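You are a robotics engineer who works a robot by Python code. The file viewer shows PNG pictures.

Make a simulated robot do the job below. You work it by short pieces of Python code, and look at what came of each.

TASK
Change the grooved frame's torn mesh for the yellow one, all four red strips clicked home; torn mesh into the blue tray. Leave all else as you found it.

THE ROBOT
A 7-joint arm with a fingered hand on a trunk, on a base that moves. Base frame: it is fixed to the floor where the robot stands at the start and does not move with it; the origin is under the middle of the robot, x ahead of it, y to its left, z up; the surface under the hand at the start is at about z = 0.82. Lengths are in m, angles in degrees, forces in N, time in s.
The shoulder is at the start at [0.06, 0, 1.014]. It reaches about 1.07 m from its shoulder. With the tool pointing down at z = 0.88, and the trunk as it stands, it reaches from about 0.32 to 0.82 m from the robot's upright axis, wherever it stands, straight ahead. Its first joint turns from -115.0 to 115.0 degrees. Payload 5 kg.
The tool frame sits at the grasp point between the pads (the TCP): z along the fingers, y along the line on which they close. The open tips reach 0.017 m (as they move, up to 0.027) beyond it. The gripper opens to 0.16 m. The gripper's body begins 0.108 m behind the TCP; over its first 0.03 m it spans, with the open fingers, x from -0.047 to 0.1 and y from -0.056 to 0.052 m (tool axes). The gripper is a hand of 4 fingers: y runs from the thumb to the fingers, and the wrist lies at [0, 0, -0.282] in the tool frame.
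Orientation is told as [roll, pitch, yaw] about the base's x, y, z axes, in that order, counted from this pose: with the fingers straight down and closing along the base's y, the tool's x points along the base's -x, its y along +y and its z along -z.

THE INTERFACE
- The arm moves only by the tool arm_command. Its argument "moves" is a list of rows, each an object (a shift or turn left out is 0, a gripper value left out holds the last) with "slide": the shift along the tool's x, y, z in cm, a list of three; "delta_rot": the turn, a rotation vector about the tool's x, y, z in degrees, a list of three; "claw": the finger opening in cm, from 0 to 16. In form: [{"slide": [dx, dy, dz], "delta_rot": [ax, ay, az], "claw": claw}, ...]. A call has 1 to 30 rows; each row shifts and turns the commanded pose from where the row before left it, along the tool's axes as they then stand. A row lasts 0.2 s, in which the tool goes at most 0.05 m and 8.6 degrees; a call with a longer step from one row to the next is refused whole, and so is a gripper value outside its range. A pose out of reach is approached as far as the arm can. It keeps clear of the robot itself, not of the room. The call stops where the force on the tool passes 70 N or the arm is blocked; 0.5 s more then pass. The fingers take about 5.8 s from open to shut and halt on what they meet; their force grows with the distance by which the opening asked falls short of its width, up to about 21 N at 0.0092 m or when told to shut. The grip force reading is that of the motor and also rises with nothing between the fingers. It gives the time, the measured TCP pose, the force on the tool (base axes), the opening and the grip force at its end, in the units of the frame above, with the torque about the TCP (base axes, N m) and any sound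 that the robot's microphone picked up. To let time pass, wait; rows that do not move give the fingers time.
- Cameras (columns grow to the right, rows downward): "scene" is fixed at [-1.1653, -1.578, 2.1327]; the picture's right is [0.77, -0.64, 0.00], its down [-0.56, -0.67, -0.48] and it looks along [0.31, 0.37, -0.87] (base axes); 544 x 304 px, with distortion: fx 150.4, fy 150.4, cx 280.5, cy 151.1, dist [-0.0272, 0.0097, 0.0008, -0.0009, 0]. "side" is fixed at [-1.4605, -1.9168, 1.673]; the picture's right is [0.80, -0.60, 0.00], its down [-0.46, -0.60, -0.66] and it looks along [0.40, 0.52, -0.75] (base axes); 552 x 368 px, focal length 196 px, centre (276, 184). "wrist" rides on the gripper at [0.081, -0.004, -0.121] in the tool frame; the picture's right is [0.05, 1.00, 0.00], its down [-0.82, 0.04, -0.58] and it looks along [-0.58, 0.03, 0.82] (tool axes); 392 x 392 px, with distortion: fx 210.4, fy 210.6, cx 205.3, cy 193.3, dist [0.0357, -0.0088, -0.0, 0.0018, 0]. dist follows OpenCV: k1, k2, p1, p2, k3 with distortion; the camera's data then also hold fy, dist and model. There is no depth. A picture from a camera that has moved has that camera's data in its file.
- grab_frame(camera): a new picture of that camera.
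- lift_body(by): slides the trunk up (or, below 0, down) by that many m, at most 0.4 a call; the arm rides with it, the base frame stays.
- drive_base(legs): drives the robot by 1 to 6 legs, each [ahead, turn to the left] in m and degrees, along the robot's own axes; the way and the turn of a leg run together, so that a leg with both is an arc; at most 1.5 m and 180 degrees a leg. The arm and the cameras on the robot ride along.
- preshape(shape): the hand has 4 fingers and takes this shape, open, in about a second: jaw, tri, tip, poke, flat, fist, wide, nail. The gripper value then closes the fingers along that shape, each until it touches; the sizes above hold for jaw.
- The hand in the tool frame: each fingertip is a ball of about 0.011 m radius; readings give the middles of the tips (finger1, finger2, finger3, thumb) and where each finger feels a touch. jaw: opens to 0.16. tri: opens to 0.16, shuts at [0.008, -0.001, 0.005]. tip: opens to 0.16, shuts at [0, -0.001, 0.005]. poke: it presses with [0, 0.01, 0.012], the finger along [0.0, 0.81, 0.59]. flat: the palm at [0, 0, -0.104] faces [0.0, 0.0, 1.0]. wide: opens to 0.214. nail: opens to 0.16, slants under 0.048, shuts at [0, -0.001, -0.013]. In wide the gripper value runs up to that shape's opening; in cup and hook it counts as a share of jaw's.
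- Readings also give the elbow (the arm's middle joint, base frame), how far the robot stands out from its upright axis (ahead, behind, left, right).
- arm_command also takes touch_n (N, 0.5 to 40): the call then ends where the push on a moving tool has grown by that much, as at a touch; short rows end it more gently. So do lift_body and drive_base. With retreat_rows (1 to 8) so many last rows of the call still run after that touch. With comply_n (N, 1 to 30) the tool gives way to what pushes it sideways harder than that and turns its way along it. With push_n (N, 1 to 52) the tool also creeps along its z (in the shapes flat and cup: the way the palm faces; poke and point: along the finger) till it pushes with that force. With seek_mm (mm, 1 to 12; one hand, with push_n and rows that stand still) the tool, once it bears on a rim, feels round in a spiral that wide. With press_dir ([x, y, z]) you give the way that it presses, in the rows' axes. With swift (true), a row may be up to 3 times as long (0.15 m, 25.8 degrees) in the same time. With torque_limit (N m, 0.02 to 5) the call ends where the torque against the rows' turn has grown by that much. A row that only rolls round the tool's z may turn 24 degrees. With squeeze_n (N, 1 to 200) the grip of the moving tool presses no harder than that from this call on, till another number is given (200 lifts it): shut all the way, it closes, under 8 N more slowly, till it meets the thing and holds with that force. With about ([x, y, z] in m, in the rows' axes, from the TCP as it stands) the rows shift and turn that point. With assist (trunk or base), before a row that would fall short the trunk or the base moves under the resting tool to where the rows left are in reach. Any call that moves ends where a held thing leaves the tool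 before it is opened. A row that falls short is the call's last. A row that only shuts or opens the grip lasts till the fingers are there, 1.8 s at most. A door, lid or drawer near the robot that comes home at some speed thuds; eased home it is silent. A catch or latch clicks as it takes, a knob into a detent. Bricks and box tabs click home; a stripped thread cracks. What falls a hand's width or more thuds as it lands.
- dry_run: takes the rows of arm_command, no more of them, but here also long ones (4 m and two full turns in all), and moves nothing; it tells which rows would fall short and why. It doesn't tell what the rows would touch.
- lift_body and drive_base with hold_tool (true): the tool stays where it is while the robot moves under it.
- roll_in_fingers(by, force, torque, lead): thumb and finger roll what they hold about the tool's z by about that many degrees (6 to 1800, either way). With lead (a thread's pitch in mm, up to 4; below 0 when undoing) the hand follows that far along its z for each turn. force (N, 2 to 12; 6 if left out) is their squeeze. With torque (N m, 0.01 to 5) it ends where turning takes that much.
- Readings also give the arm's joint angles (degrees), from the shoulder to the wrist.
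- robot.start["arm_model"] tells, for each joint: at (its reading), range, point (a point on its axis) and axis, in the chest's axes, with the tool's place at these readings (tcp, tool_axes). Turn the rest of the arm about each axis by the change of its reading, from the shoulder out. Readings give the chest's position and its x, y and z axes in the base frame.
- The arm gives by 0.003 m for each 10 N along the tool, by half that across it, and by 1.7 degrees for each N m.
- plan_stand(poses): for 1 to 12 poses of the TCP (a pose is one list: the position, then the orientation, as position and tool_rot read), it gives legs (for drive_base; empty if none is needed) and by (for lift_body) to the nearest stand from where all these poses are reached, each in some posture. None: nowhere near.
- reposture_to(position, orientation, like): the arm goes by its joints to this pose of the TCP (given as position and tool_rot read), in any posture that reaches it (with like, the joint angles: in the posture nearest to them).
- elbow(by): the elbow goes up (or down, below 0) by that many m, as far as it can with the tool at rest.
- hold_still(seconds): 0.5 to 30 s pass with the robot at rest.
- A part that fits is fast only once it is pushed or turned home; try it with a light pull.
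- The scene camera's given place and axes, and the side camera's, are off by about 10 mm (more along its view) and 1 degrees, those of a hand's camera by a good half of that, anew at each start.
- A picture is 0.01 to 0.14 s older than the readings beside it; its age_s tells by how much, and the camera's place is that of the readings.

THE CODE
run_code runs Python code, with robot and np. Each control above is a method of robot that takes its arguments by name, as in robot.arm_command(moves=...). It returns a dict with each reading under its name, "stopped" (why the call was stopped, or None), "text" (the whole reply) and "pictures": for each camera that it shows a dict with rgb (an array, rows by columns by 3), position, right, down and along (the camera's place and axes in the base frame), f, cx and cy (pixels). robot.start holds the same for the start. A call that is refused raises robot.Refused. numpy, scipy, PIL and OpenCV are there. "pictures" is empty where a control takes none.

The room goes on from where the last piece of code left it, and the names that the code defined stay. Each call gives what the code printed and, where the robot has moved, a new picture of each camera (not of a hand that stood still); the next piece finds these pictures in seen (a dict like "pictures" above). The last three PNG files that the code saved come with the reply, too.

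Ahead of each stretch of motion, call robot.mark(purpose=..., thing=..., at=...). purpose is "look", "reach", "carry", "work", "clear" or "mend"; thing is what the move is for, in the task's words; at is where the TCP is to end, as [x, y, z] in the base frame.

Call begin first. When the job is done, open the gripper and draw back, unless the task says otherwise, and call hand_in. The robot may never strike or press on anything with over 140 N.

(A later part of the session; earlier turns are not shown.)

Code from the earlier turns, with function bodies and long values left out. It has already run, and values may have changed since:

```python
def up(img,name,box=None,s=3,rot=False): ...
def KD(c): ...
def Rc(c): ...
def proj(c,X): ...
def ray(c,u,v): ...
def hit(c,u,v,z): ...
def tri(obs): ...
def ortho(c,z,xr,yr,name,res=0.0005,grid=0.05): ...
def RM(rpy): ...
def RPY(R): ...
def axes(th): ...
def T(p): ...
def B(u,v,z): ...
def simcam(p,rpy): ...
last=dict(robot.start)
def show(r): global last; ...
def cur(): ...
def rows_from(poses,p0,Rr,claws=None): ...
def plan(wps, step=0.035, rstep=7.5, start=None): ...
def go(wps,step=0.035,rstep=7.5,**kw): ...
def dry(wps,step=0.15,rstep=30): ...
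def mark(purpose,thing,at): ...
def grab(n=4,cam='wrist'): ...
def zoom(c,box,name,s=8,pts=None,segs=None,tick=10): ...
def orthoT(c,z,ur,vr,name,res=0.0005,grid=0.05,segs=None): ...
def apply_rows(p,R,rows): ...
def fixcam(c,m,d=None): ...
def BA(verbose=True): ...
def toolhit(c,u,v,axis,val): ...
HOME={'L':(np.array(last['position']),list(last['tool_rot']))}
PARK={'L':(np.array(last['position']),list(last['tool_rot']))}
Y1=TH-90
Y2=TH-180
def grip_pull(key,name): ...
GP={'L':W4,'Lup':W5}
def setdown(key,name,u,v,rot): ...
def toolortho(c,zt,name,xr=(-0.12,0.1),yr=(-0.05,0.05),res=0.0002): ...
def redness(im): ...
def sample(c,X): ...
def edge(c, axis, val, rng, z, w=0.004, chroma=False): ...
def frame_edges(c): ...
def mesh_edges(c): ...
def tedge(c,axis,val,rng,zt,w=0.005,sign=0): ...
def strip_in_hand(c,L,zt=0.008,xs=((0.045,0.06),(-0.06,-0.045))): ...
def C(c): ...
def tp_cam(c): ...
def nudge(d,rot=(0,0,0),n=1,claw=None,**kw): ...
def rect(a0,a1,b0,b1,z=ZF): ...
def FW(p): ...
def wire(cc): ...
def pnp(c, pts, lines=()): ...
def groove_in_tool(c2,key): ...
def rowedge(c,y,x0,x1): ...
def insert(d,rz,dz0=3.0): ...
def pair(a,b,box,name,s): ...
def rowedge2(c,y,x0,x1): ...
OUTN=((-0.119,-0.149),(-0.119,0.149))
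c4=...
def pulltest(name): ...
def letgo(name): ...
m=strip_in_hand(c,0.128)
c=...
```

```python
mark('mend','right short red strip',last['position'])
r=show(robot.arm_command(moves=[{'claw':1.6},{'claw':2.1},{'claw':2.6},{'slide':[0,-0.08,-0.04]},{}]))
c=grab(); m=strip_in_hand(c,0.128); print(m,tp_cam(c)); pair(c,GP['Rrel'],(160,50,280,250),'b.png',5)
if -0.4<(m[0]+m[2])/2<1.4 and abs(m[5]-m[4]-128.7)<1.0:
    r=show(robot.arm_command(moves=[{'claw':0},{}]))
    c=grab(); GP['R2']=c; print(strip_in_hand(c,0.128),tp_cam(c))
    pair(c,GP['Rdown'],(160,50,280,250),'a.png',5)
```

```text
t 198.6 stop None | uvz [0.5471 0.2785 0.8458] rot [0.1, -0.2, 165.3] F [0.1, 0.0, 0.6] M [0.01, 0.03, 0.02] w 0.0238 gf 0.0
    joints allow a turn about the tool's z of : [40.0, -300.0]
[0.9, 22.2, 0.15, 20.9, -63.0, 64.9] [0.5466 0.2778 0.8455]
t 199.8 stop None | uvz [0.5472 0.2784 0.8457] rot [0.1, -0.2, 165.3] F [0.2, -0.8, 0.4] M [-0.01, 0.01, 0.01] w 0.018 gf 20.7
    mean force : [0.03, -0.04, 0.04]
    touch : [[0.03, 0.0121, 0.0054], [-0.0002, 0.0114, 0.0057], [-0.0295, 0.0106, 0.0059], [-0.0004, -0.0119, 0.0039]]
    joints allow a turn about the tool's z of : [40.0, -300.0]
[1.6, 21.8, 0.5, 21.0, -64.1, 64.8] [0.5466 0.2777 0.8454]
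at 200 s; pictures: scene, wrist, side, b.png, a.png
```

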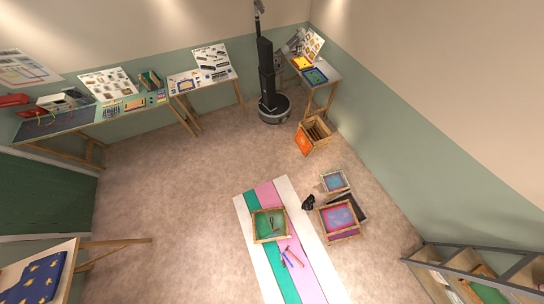

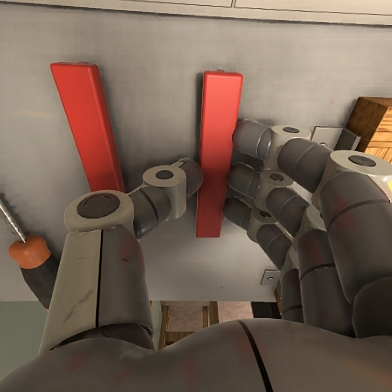

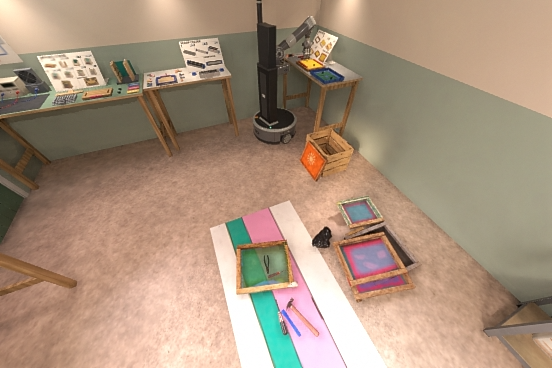

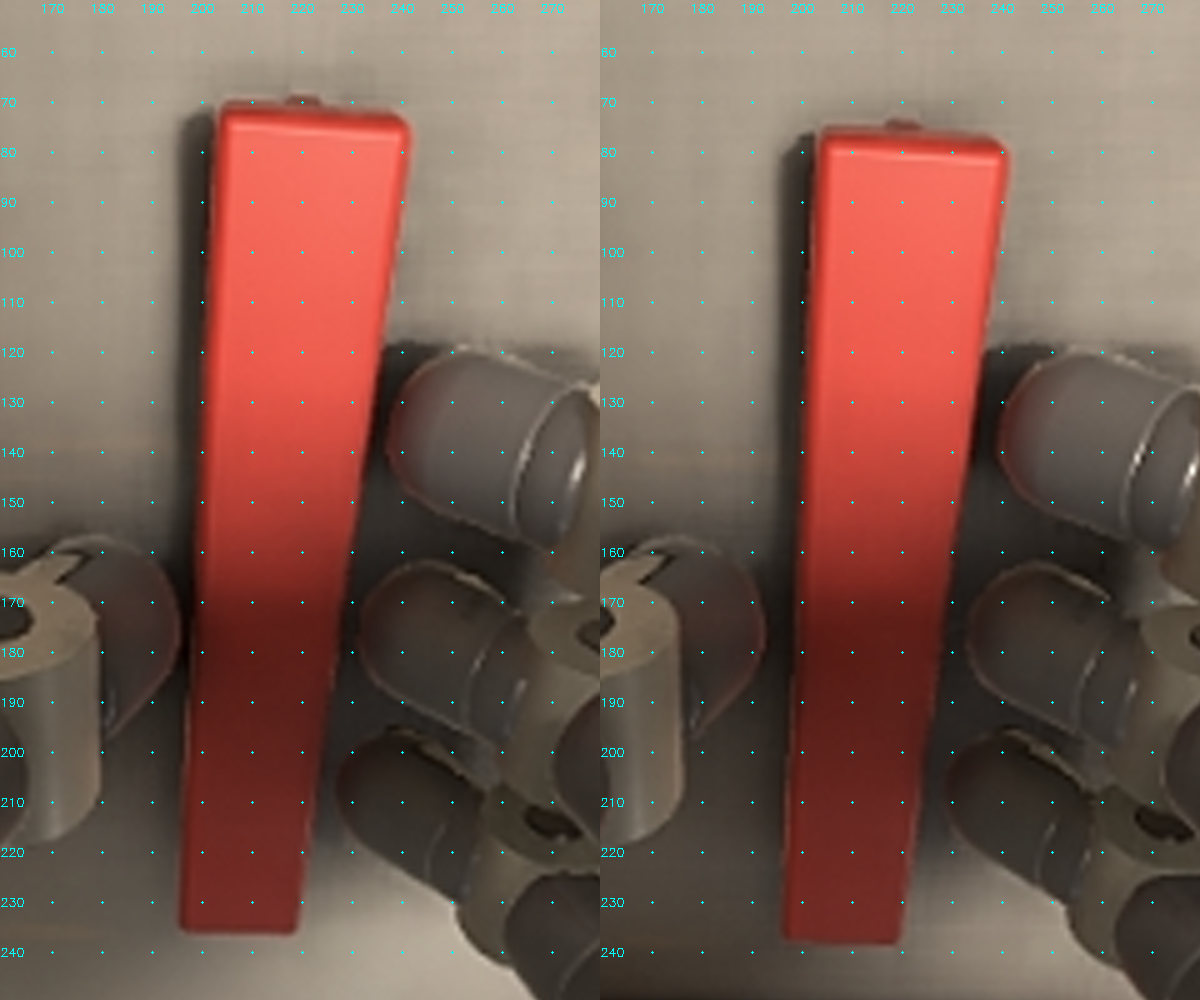

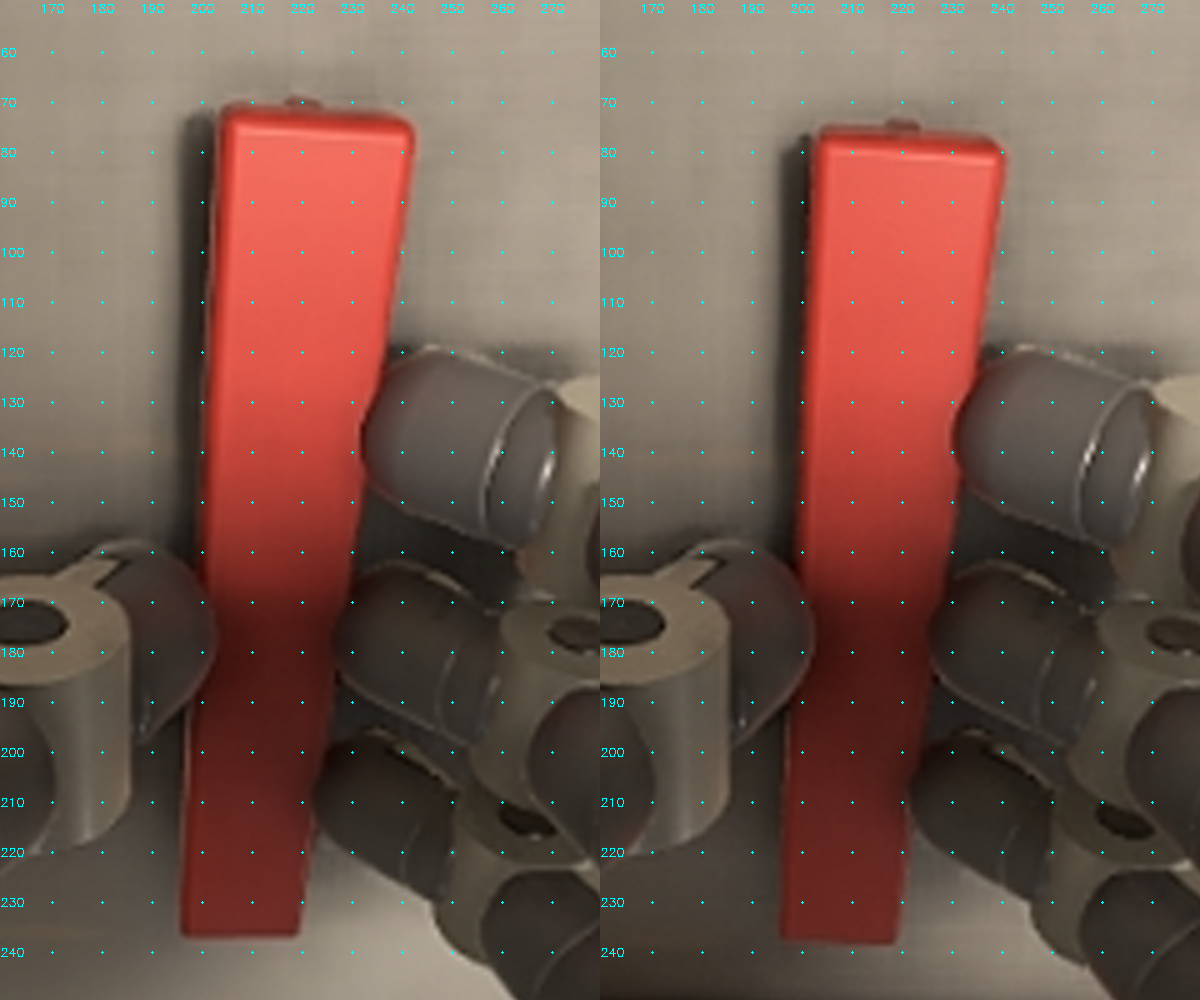

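```python
mark('carry','right short red strip',HOME['R'][0])
r=go([(B(0.547,0.278,0.86),None,None,0.005),(B(0.546,0.273,0.89),None,None,0.016),(B(0.538,0.235,0.915),[0,0,Y2+0.3],None,0.028),(B(0.487,-0.065,0.915),[0,0,Y2+0.6],None,0.034),(B(0.482,-0.0975,0.899),None,None,0.019),(B(0.482,-0.0975,0.879),None,None,0.006)])
c=grab(6); print(strip_in_hand(c,0.128),tp_cam(c))
zoom(c,(0,0,392,330),'a.png',s=3,segs=wire(C(c)),tick=20)
pair(c,GP['Rup'],(190,0,265,95),'b.png',10)
pair(c,GP['Rup'],(165,220,240,270),'c.png',10)
```

```text
t 204.6 stop None | uvz [ 0.4821 -0.0968  0.8796] rot [0.0, 0.0, 165.7] F [-0.3, -0.2, -0.4] M [0.0, 0.0, 0.04] w 0.0176 gf 21.0
    touch : [[0.0302, 0.0114, 0.0058], [-0.0005, 0.0116, 0.0062], [-0.0301, 0.0108, 0.0063], [-0.0002, -0.0109, 0.0036]]
    joints allow a turn about the tool's z of : [100.0, -270.0]
[1.45, 21.9, -0.1, 20.4, -64.2, 64.9] [ 0.4816 -0.0977  0.8789]
at 205 s; pictures: scene, wrist, side, a.png, b.png, c.png
```

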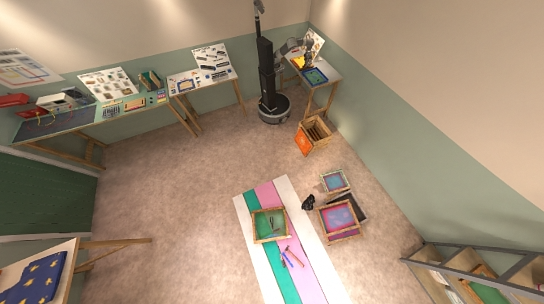

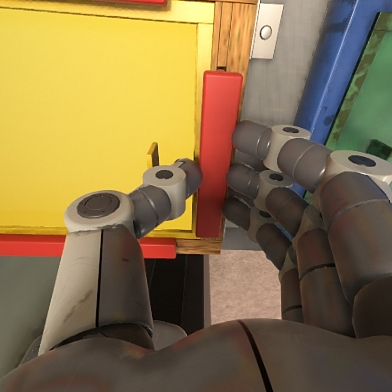

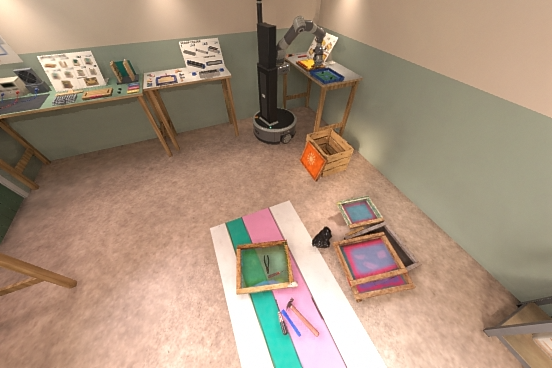

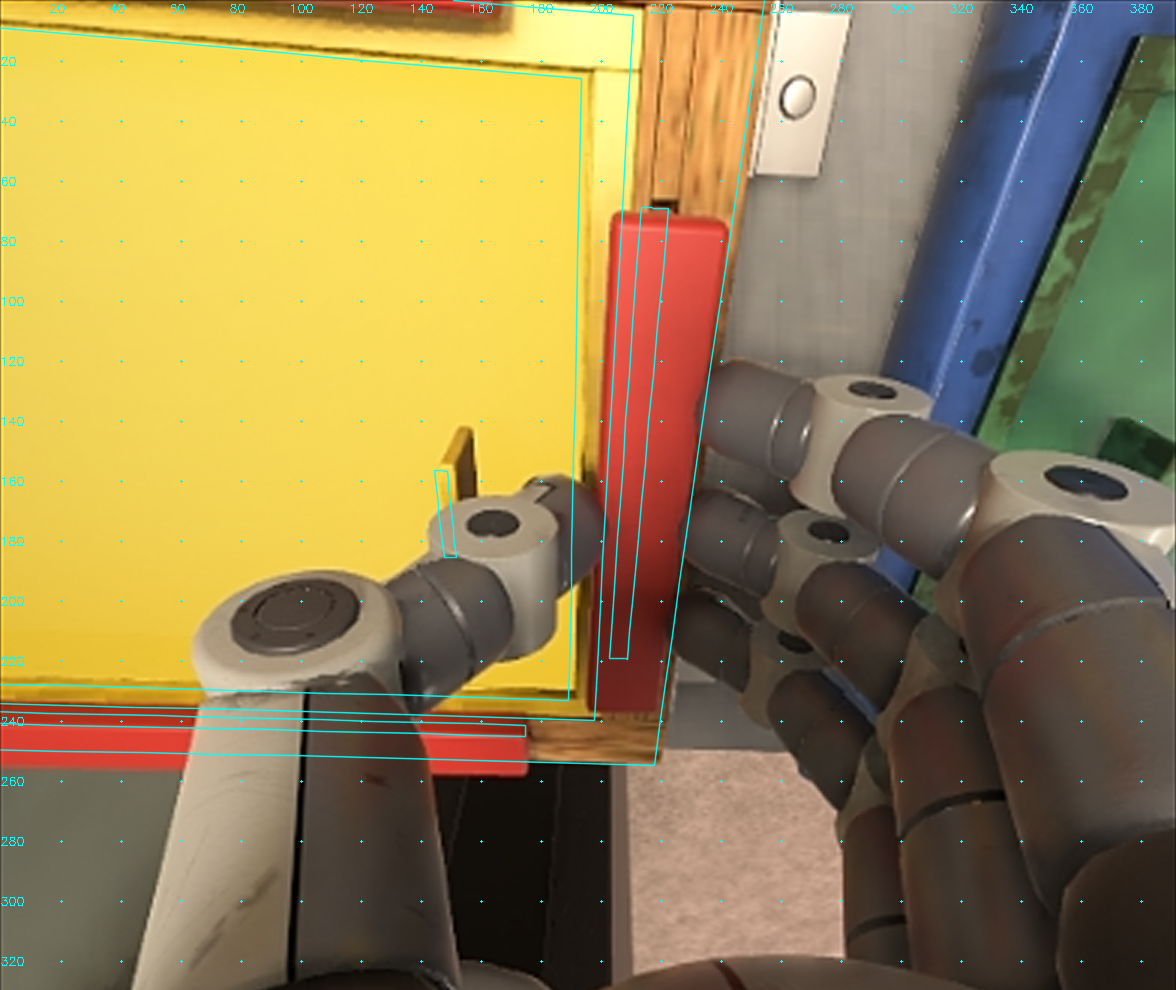

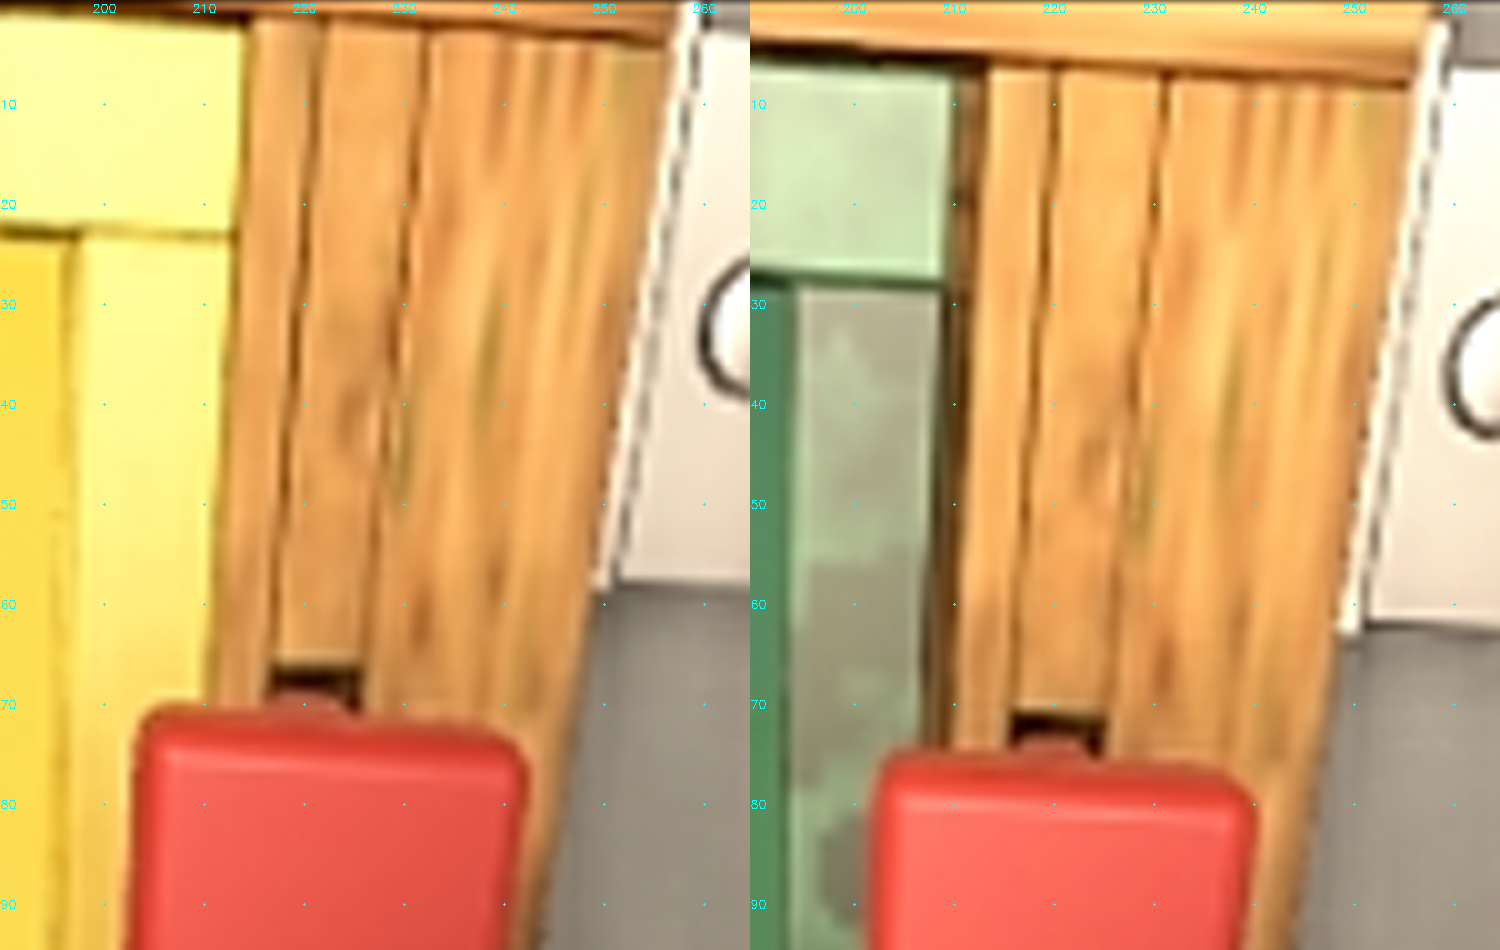

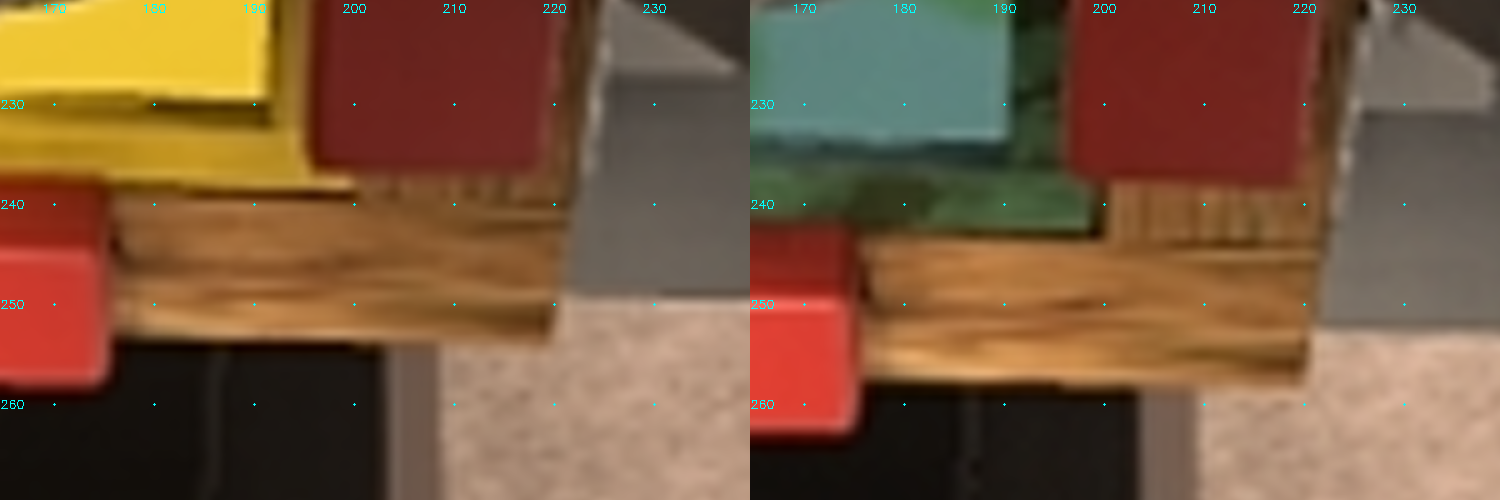

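```python
mark('work','right short red strip',HOME['R'][0])
def insert(d,rz,dz0=3.0,tn=6):
    rows=[{'slide':[d[0]/20,d[1]/20,dz0/20],'delta_rot':[0,0,rz/2]}]*2+[{'slide':[0,0,0.08]}]*17
    return show(robot.arm_command(moves=rows,touch_n=tn))
r=insert((0,0.2),0.0)
c=grab(); print(strip_in_hand(c,0.128),tp_cam(c))
pair(c,GP['R'],(190,0,265,95),'b.png',10)
pair(c,GP['R'],(165,220,240,275),'c.png',10)
```

```text
t 207.4 stop stopped in row 12: the force on the tool changed by as much as was asked; the commanded pose now lies on the row's line, as far along as the tool got | uvz [ 0.483  -0.0978  0.8724] rot [0.0, 0.0, 165.8] F [-0.9, -0.3, 0.5] M [0.02, 0.03, 0.0] w 0.0176 gf 21.0
    touch : [[0.03, 0.0111, 0.0064], [0.0005, 0.0111, 0.006], [-0.0302, 0.0113, 0.0069], [0.0, -0.0114, 0.0037]]
    joints allow a turn about the tool's z of : [100.0, -270.0]
    stopped in row 12 : the force on the tool changed by as much as was asked; the commanded pose now lies on the row's line, as far along as the tool got
[1.45, 21.9, -0.1, 20.6, -65.3, 64.8] [ 0.4825 -0.0954  0.8726]
at 207 s; pictures: scene, wrist, side, b.png, c.png
```

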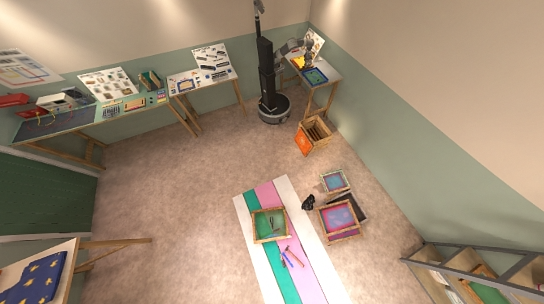

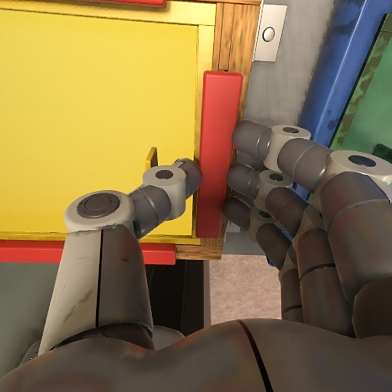

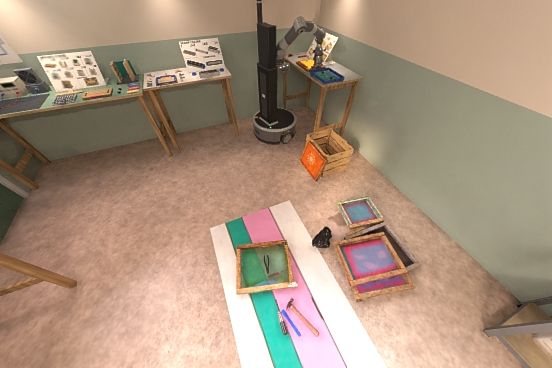

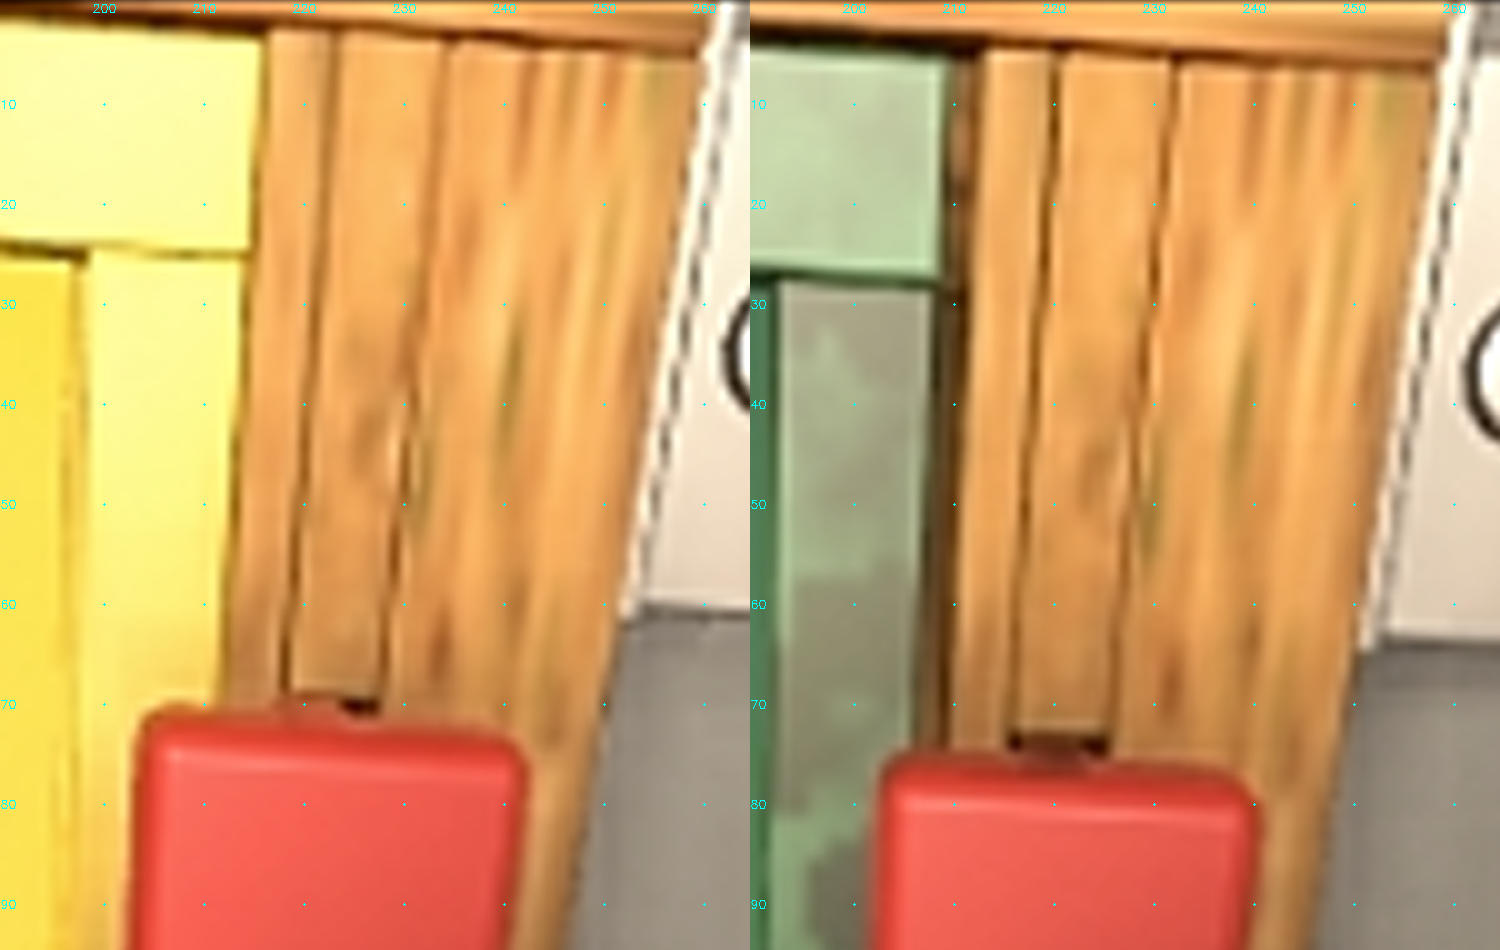

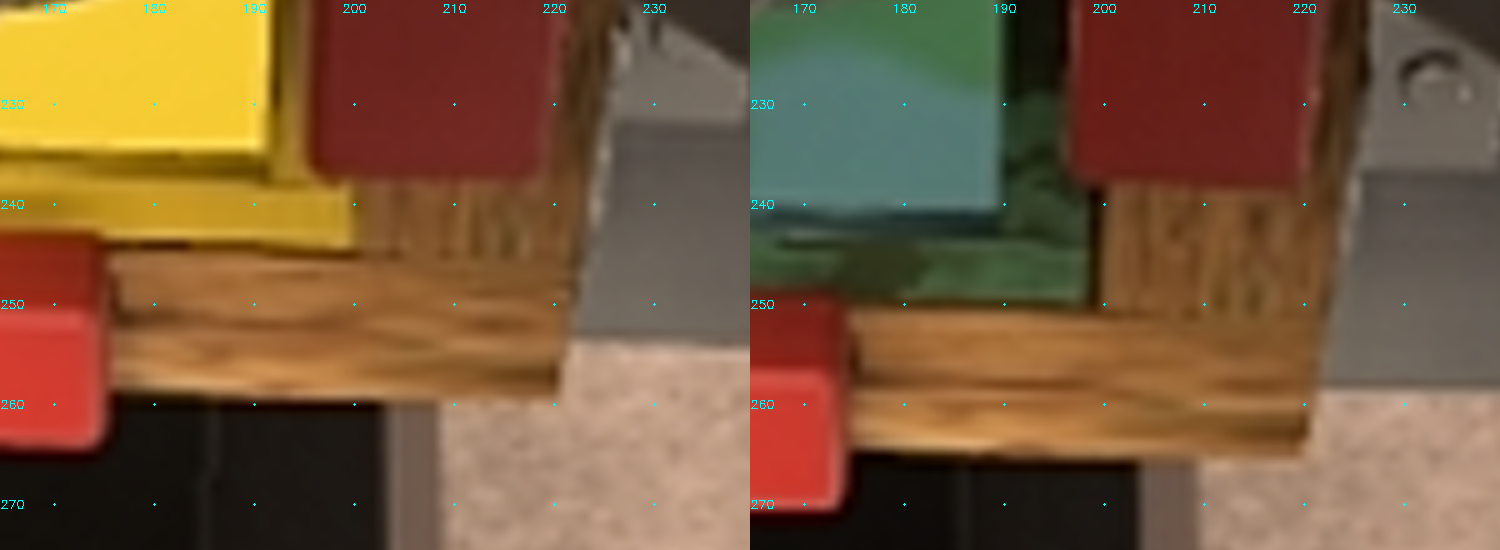

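```python
r=show(robot.arm_command(moves=[{'slide':[-0.022,0.03,0]}]*4+[{}]*4,push_n=2))
c=grab(); print(strip_in_hand(c,0.128),tp_cam(c))
pair(c,GP['R'],(190,0,265,95),'b.png',10)
pair(c,GP['R'],(165,220,240,275),'c.png',10)
```

```text
t 209.5 stop None | uvz [ 0.4805 -0.0993  0.8712] rot [0.0, 0.1, 165.8] F [0.1, -0.8, 0.3] M [0.02, 0.01, 0.03] w 0.0176 gf 20.7
    mean force : [-0.16, -0.63, 0.36]
    touch : [[0.0295, 0.0113, 0.0057], [0.0001, 0.0108, 0.0059], [-0.0299, 0.011, 0.0059], [0.0, -0.011, 0.0041]]
    joints allow a turn about the tool's z of : [100.0, -270.0]
[1.2, 21.8, 0.15, 20.3, -64.2, 65.0] [ 0.4806 -0.0985  0.8705]
at 209 s; pictures: scene, wrist, side, b.png, c.png
```

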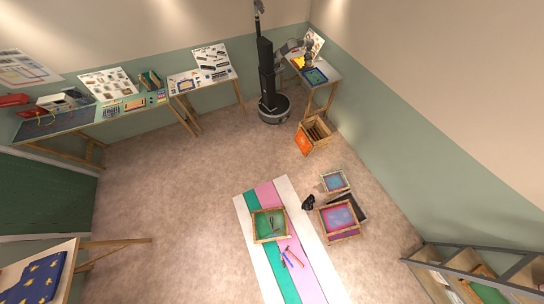

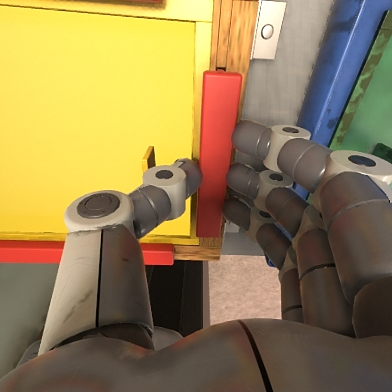

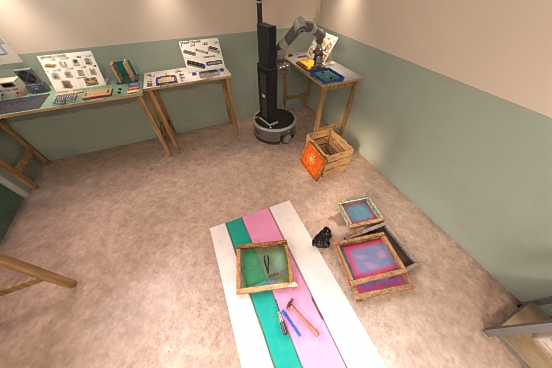

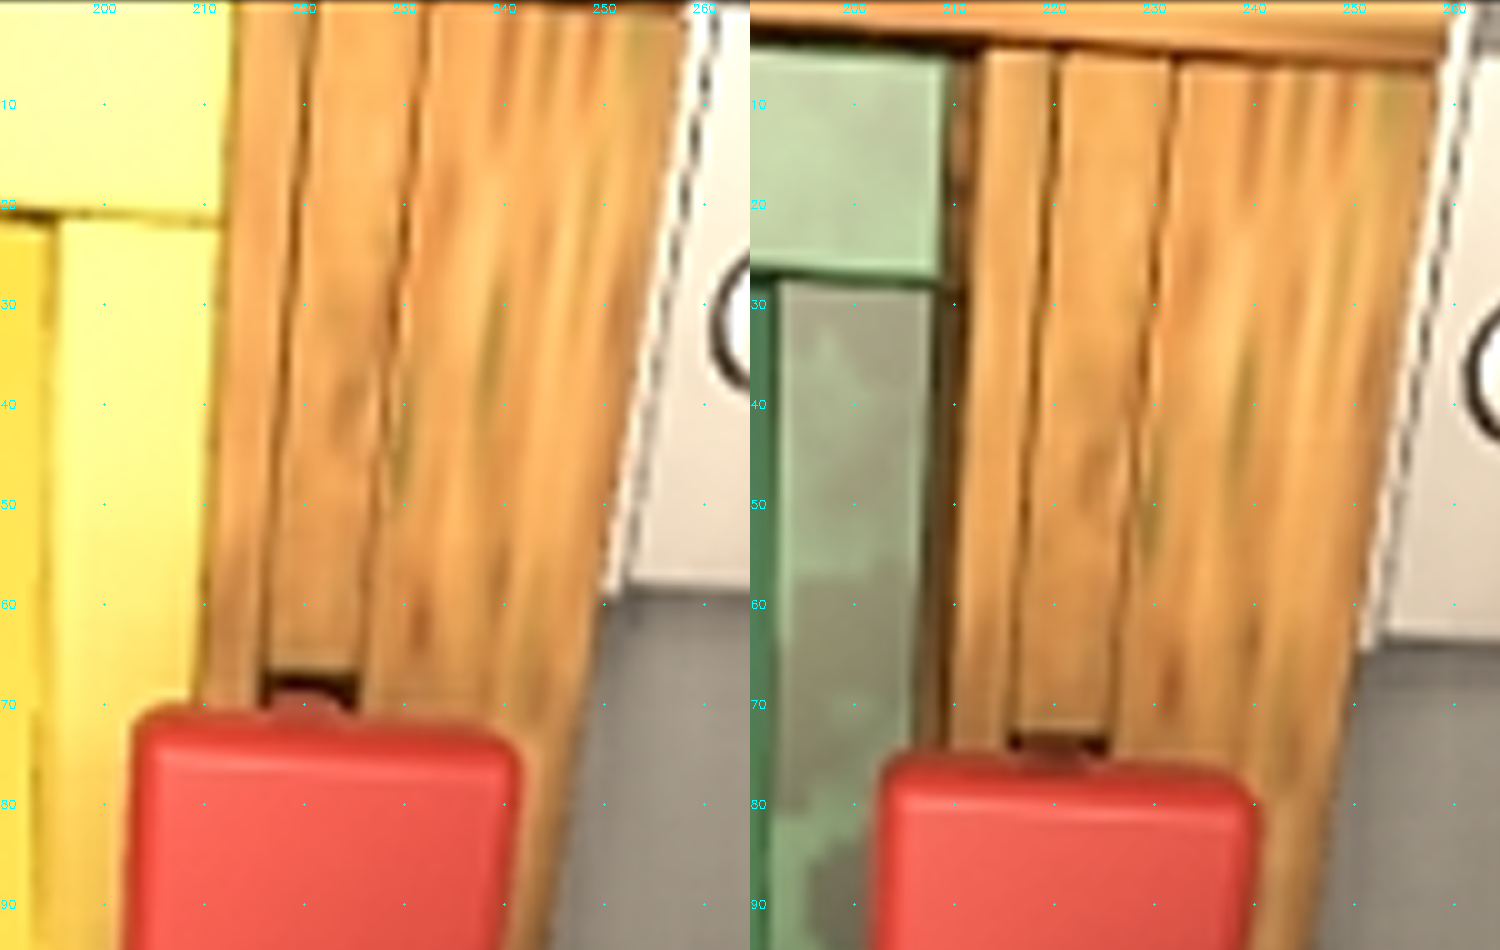

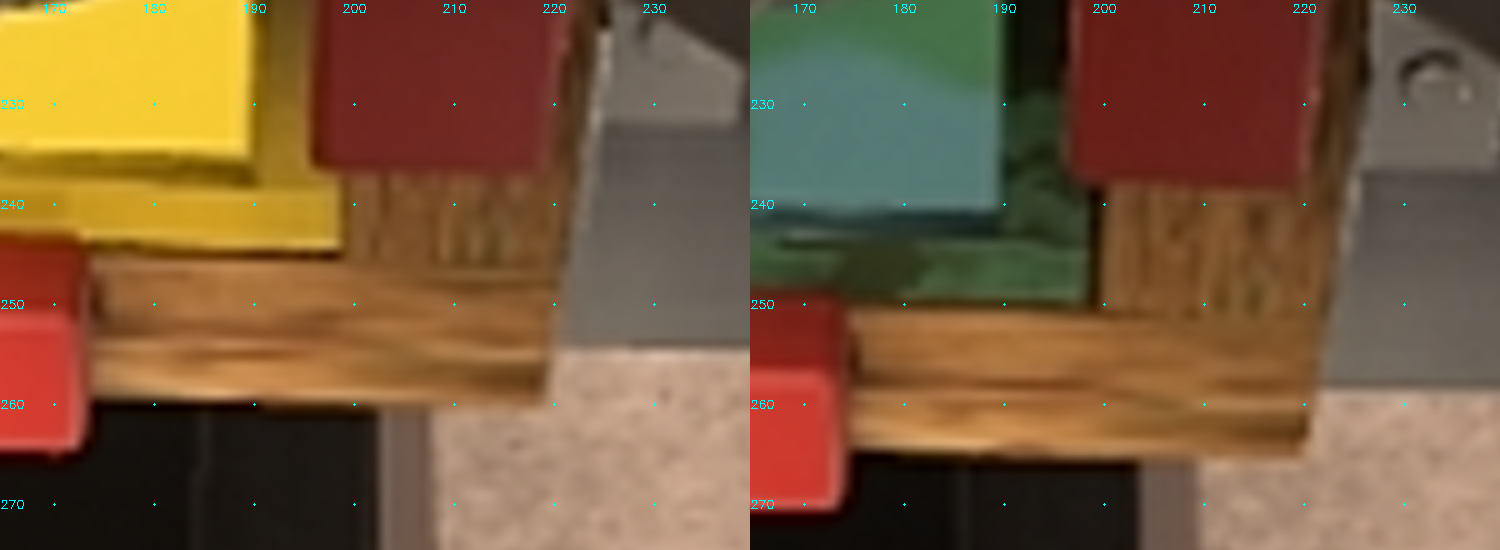

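```python
r=show(robot.arm_command(moves=[{'slide':[0,0,0.08]}]*11,touch_n=7))
c=grab(); print(strip_in_hand(c,0.128),tp_cam(c))
okR=False
if r.get('heard') and 'snap' in str(r['heard']): okR=pulltest('right short red strip')
print(okR)
pair(c,GP['R'],(190,0,265,95),'b.png',10)
pair(c,GP['R'],(165,220,240,275),'c.png',10)
```

```text
t 212.2 stop stopped in row 11: the force on the tool changed by as much as was asked; the commanded pose now lies on the row's line, as far along as the tool got | uvz [ 0.4816 -0.0988  0.8664] rot [-0.1, 0.1, 165.8] F [-0.4, -1.1, 0.5] M [-0.01, 0.03, 0.01] w 0.0182 gf 20.9
    touch : [[0.0297, 0.0107, 0.0061], [0.0, 0.0106, 0.006], [-0.0293, 0.0105, 0.007], [-0.0004, -0.0121, 0.0046]]
    joints allow a turn about the tool's z of : [100.0, -270.0]
    stopped in row 11 : the force on the tool changed by as much as was asked; the commanded pose now lies on the row's line, as far along as the tool got
[1.15, 21.9, 0.05, 20.7, -65.4, 64.9] [ 0.4821 -0.0971  0.8661]
False
at 212 s; pictures: scene, wrist, side, b.png, c.png
```

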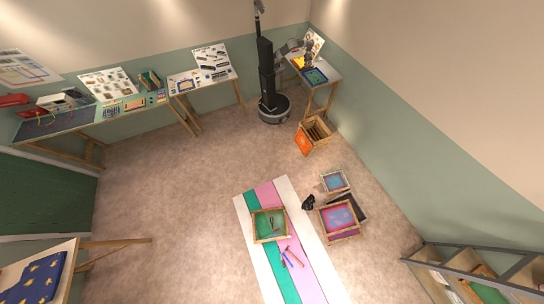

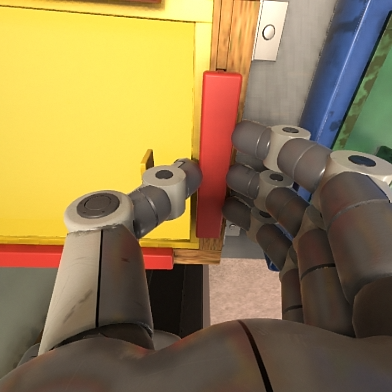

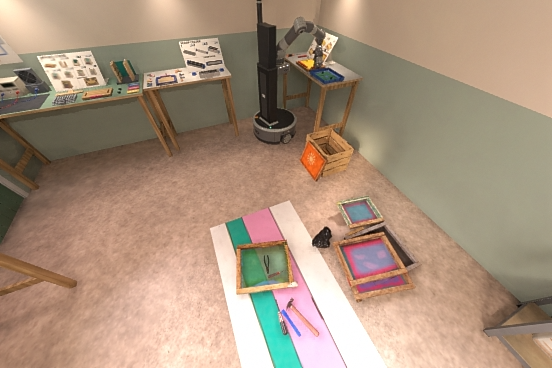

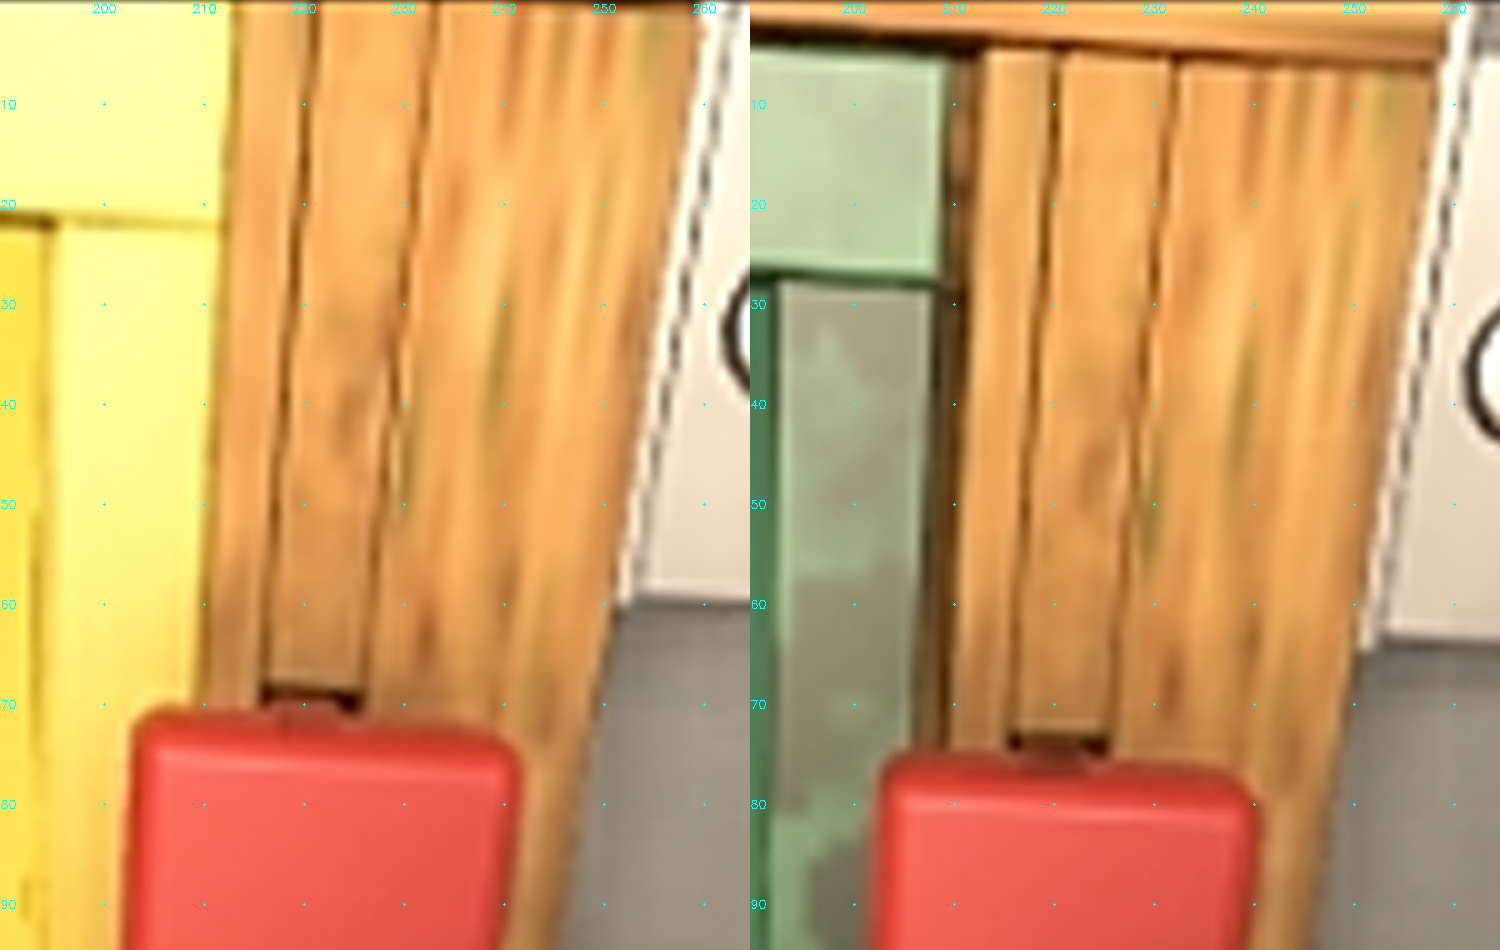

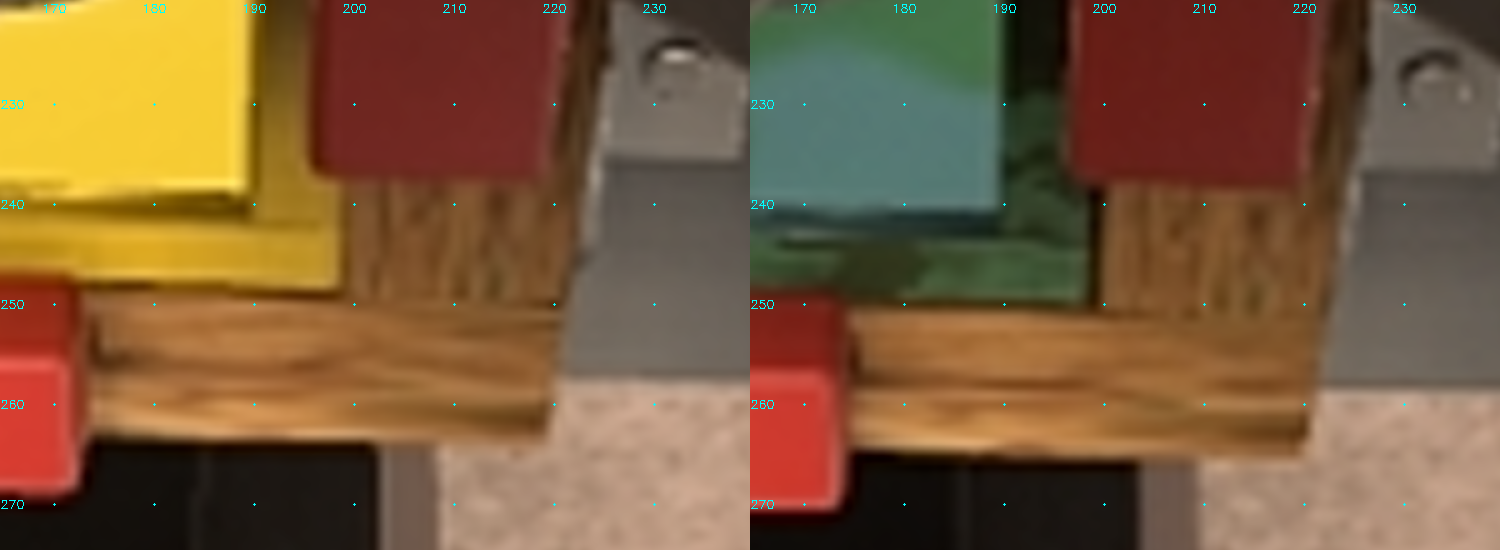

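```python
r=show(robot.arm_command(moves=[{}]*5,push_n=12))
c=grab(); print(strip_in_hand(c,0.128),tp_cam(c))
pair(c,GP['R'],(190,40,265,95),'b.png',10)
pair(c,GP['R'],(165,220,240,275),'c.png',10)
```

```text
t 213.4 stop None | uvz [ 0.481  -0.0988  0.8662] rot [-0.1, 0.1, 165.8] F [-0.8, -1.0, 10.8] M [0.11, 0.06, 0.04] w 0.0184 gf 21.6
    mean force : [-0.27, -1.2, 9.7]
    touch : [[0.0315, 0.0113, 0.0065], [0.0001, 0.0122, 0.0082], [-0.0298, 0.0119, 0.0083], [0.0, -0.014, 0.0083]]
    joints allow a turn about the tool's z of : [100.0, -270.0]
[1.15, 21.9, 0.0, 20.6, -65.4, 64.9] [ 0.4816 -0.0974  0.8659]
at 213 s; pictures: scene, wrist, side, b.png, c.png
```

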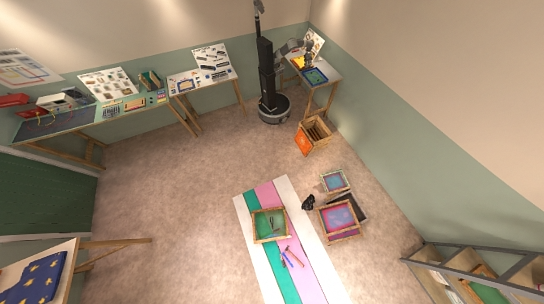

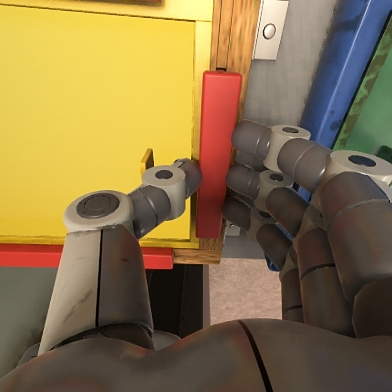

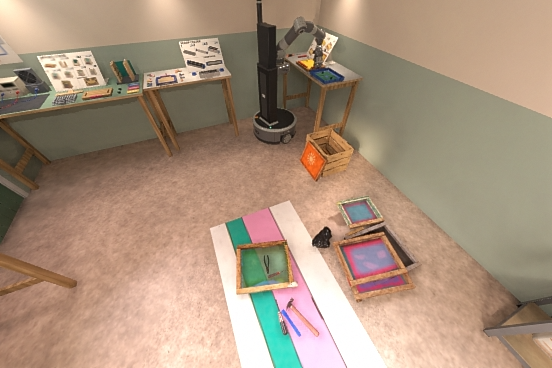

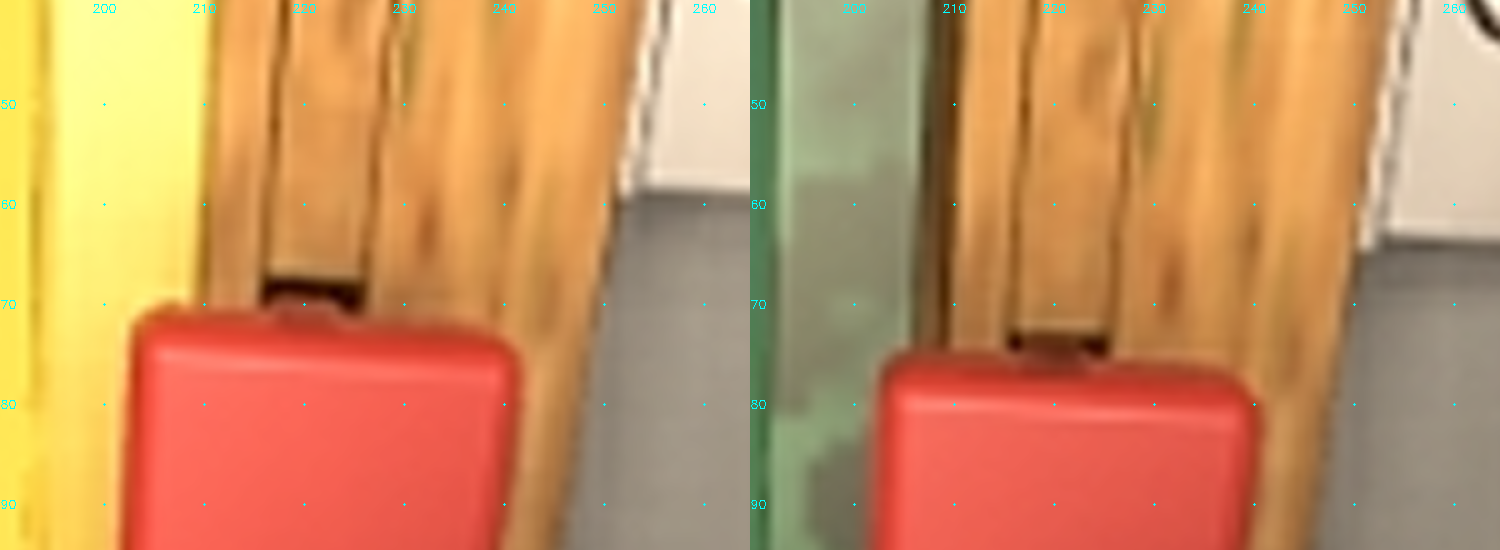

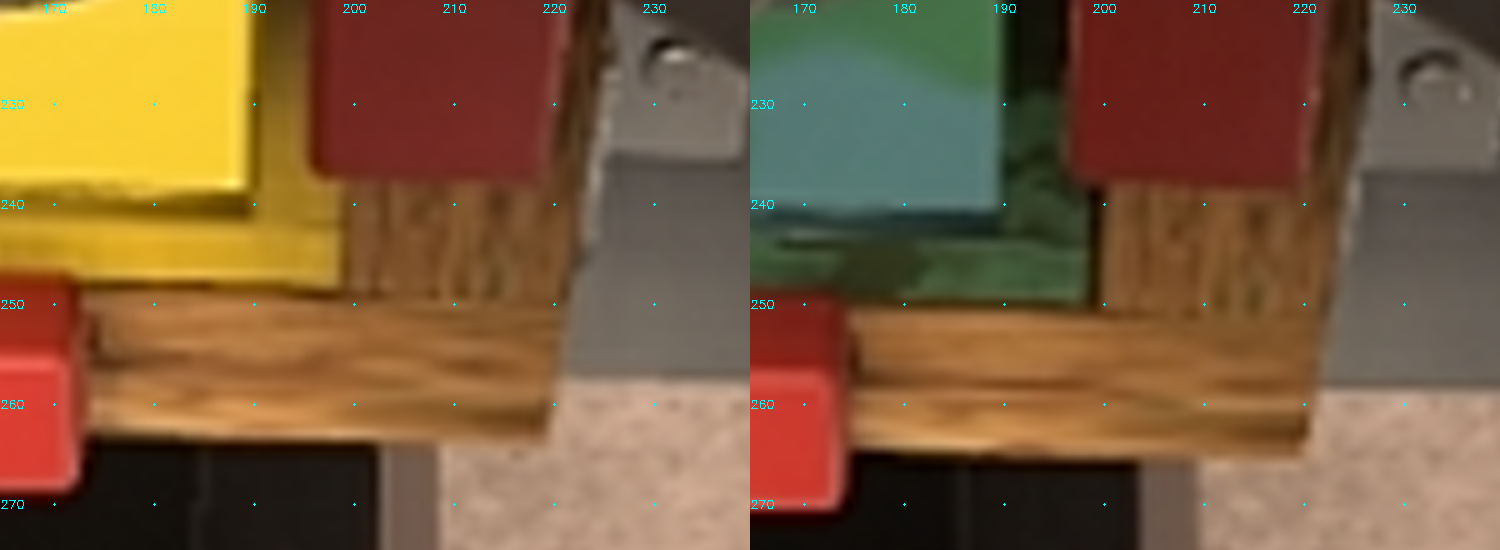

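```python
r=show(robot.arm_command(moves=[{'slide':[0,0,-0.2],'claw':1.6},{'claw':2.5}]))
dz=0.8678-r['position'][2]-max(0,r['wrist_force'][2])*0.0003
r=show(robot.arm_command(moves=[{'slide':[0,0,-dz*100]}]))
c=grab(); m=strip_in_hand(c,0.128); print(m,tp_cam(c))
pair(c,GP['R'],(190,40,265,95),'b.png',10)
pair(c,GP['R'],(165,220,240,275),'c.png',10)
```

```text
t 214.7 stop None | uvz [ 0.4814 -0.0975  0.864 ] rot [-0.1, 0.2, 165.7] F [0.1, -0.7, 5.7] M [0.11, 0.01, 0.0] w 0.0246 gf 0.0
    touch : [None, [0.0001, 0.0124, 0.0061], None, [-0.001, -0.0228, 0.0173]]
    joints allow a turn about the tool's z of : [100.0, -270.0]
t 215.5 stop None | uvz [ 0.4803 -0.0964  0.8673] rot [-0.1, 0.2, 165.7] F [-0.8, -1.8, 3.2] M [0.07, -0.02, 0.04] w 0.0252 gf 0.1
    touch : [None, None, None, [-0.0019, -0.0276, 0.0187]]
    joints allow a turn about the tool's z of : [100.0, -270.0]
[1.85, 21.7, 1.0, 20.6, -63.9, 66.0] [ 0.4807 -0.0972  0.8666]
at 216 s; pictures: scene, wrist, side, b.png, c.png
```

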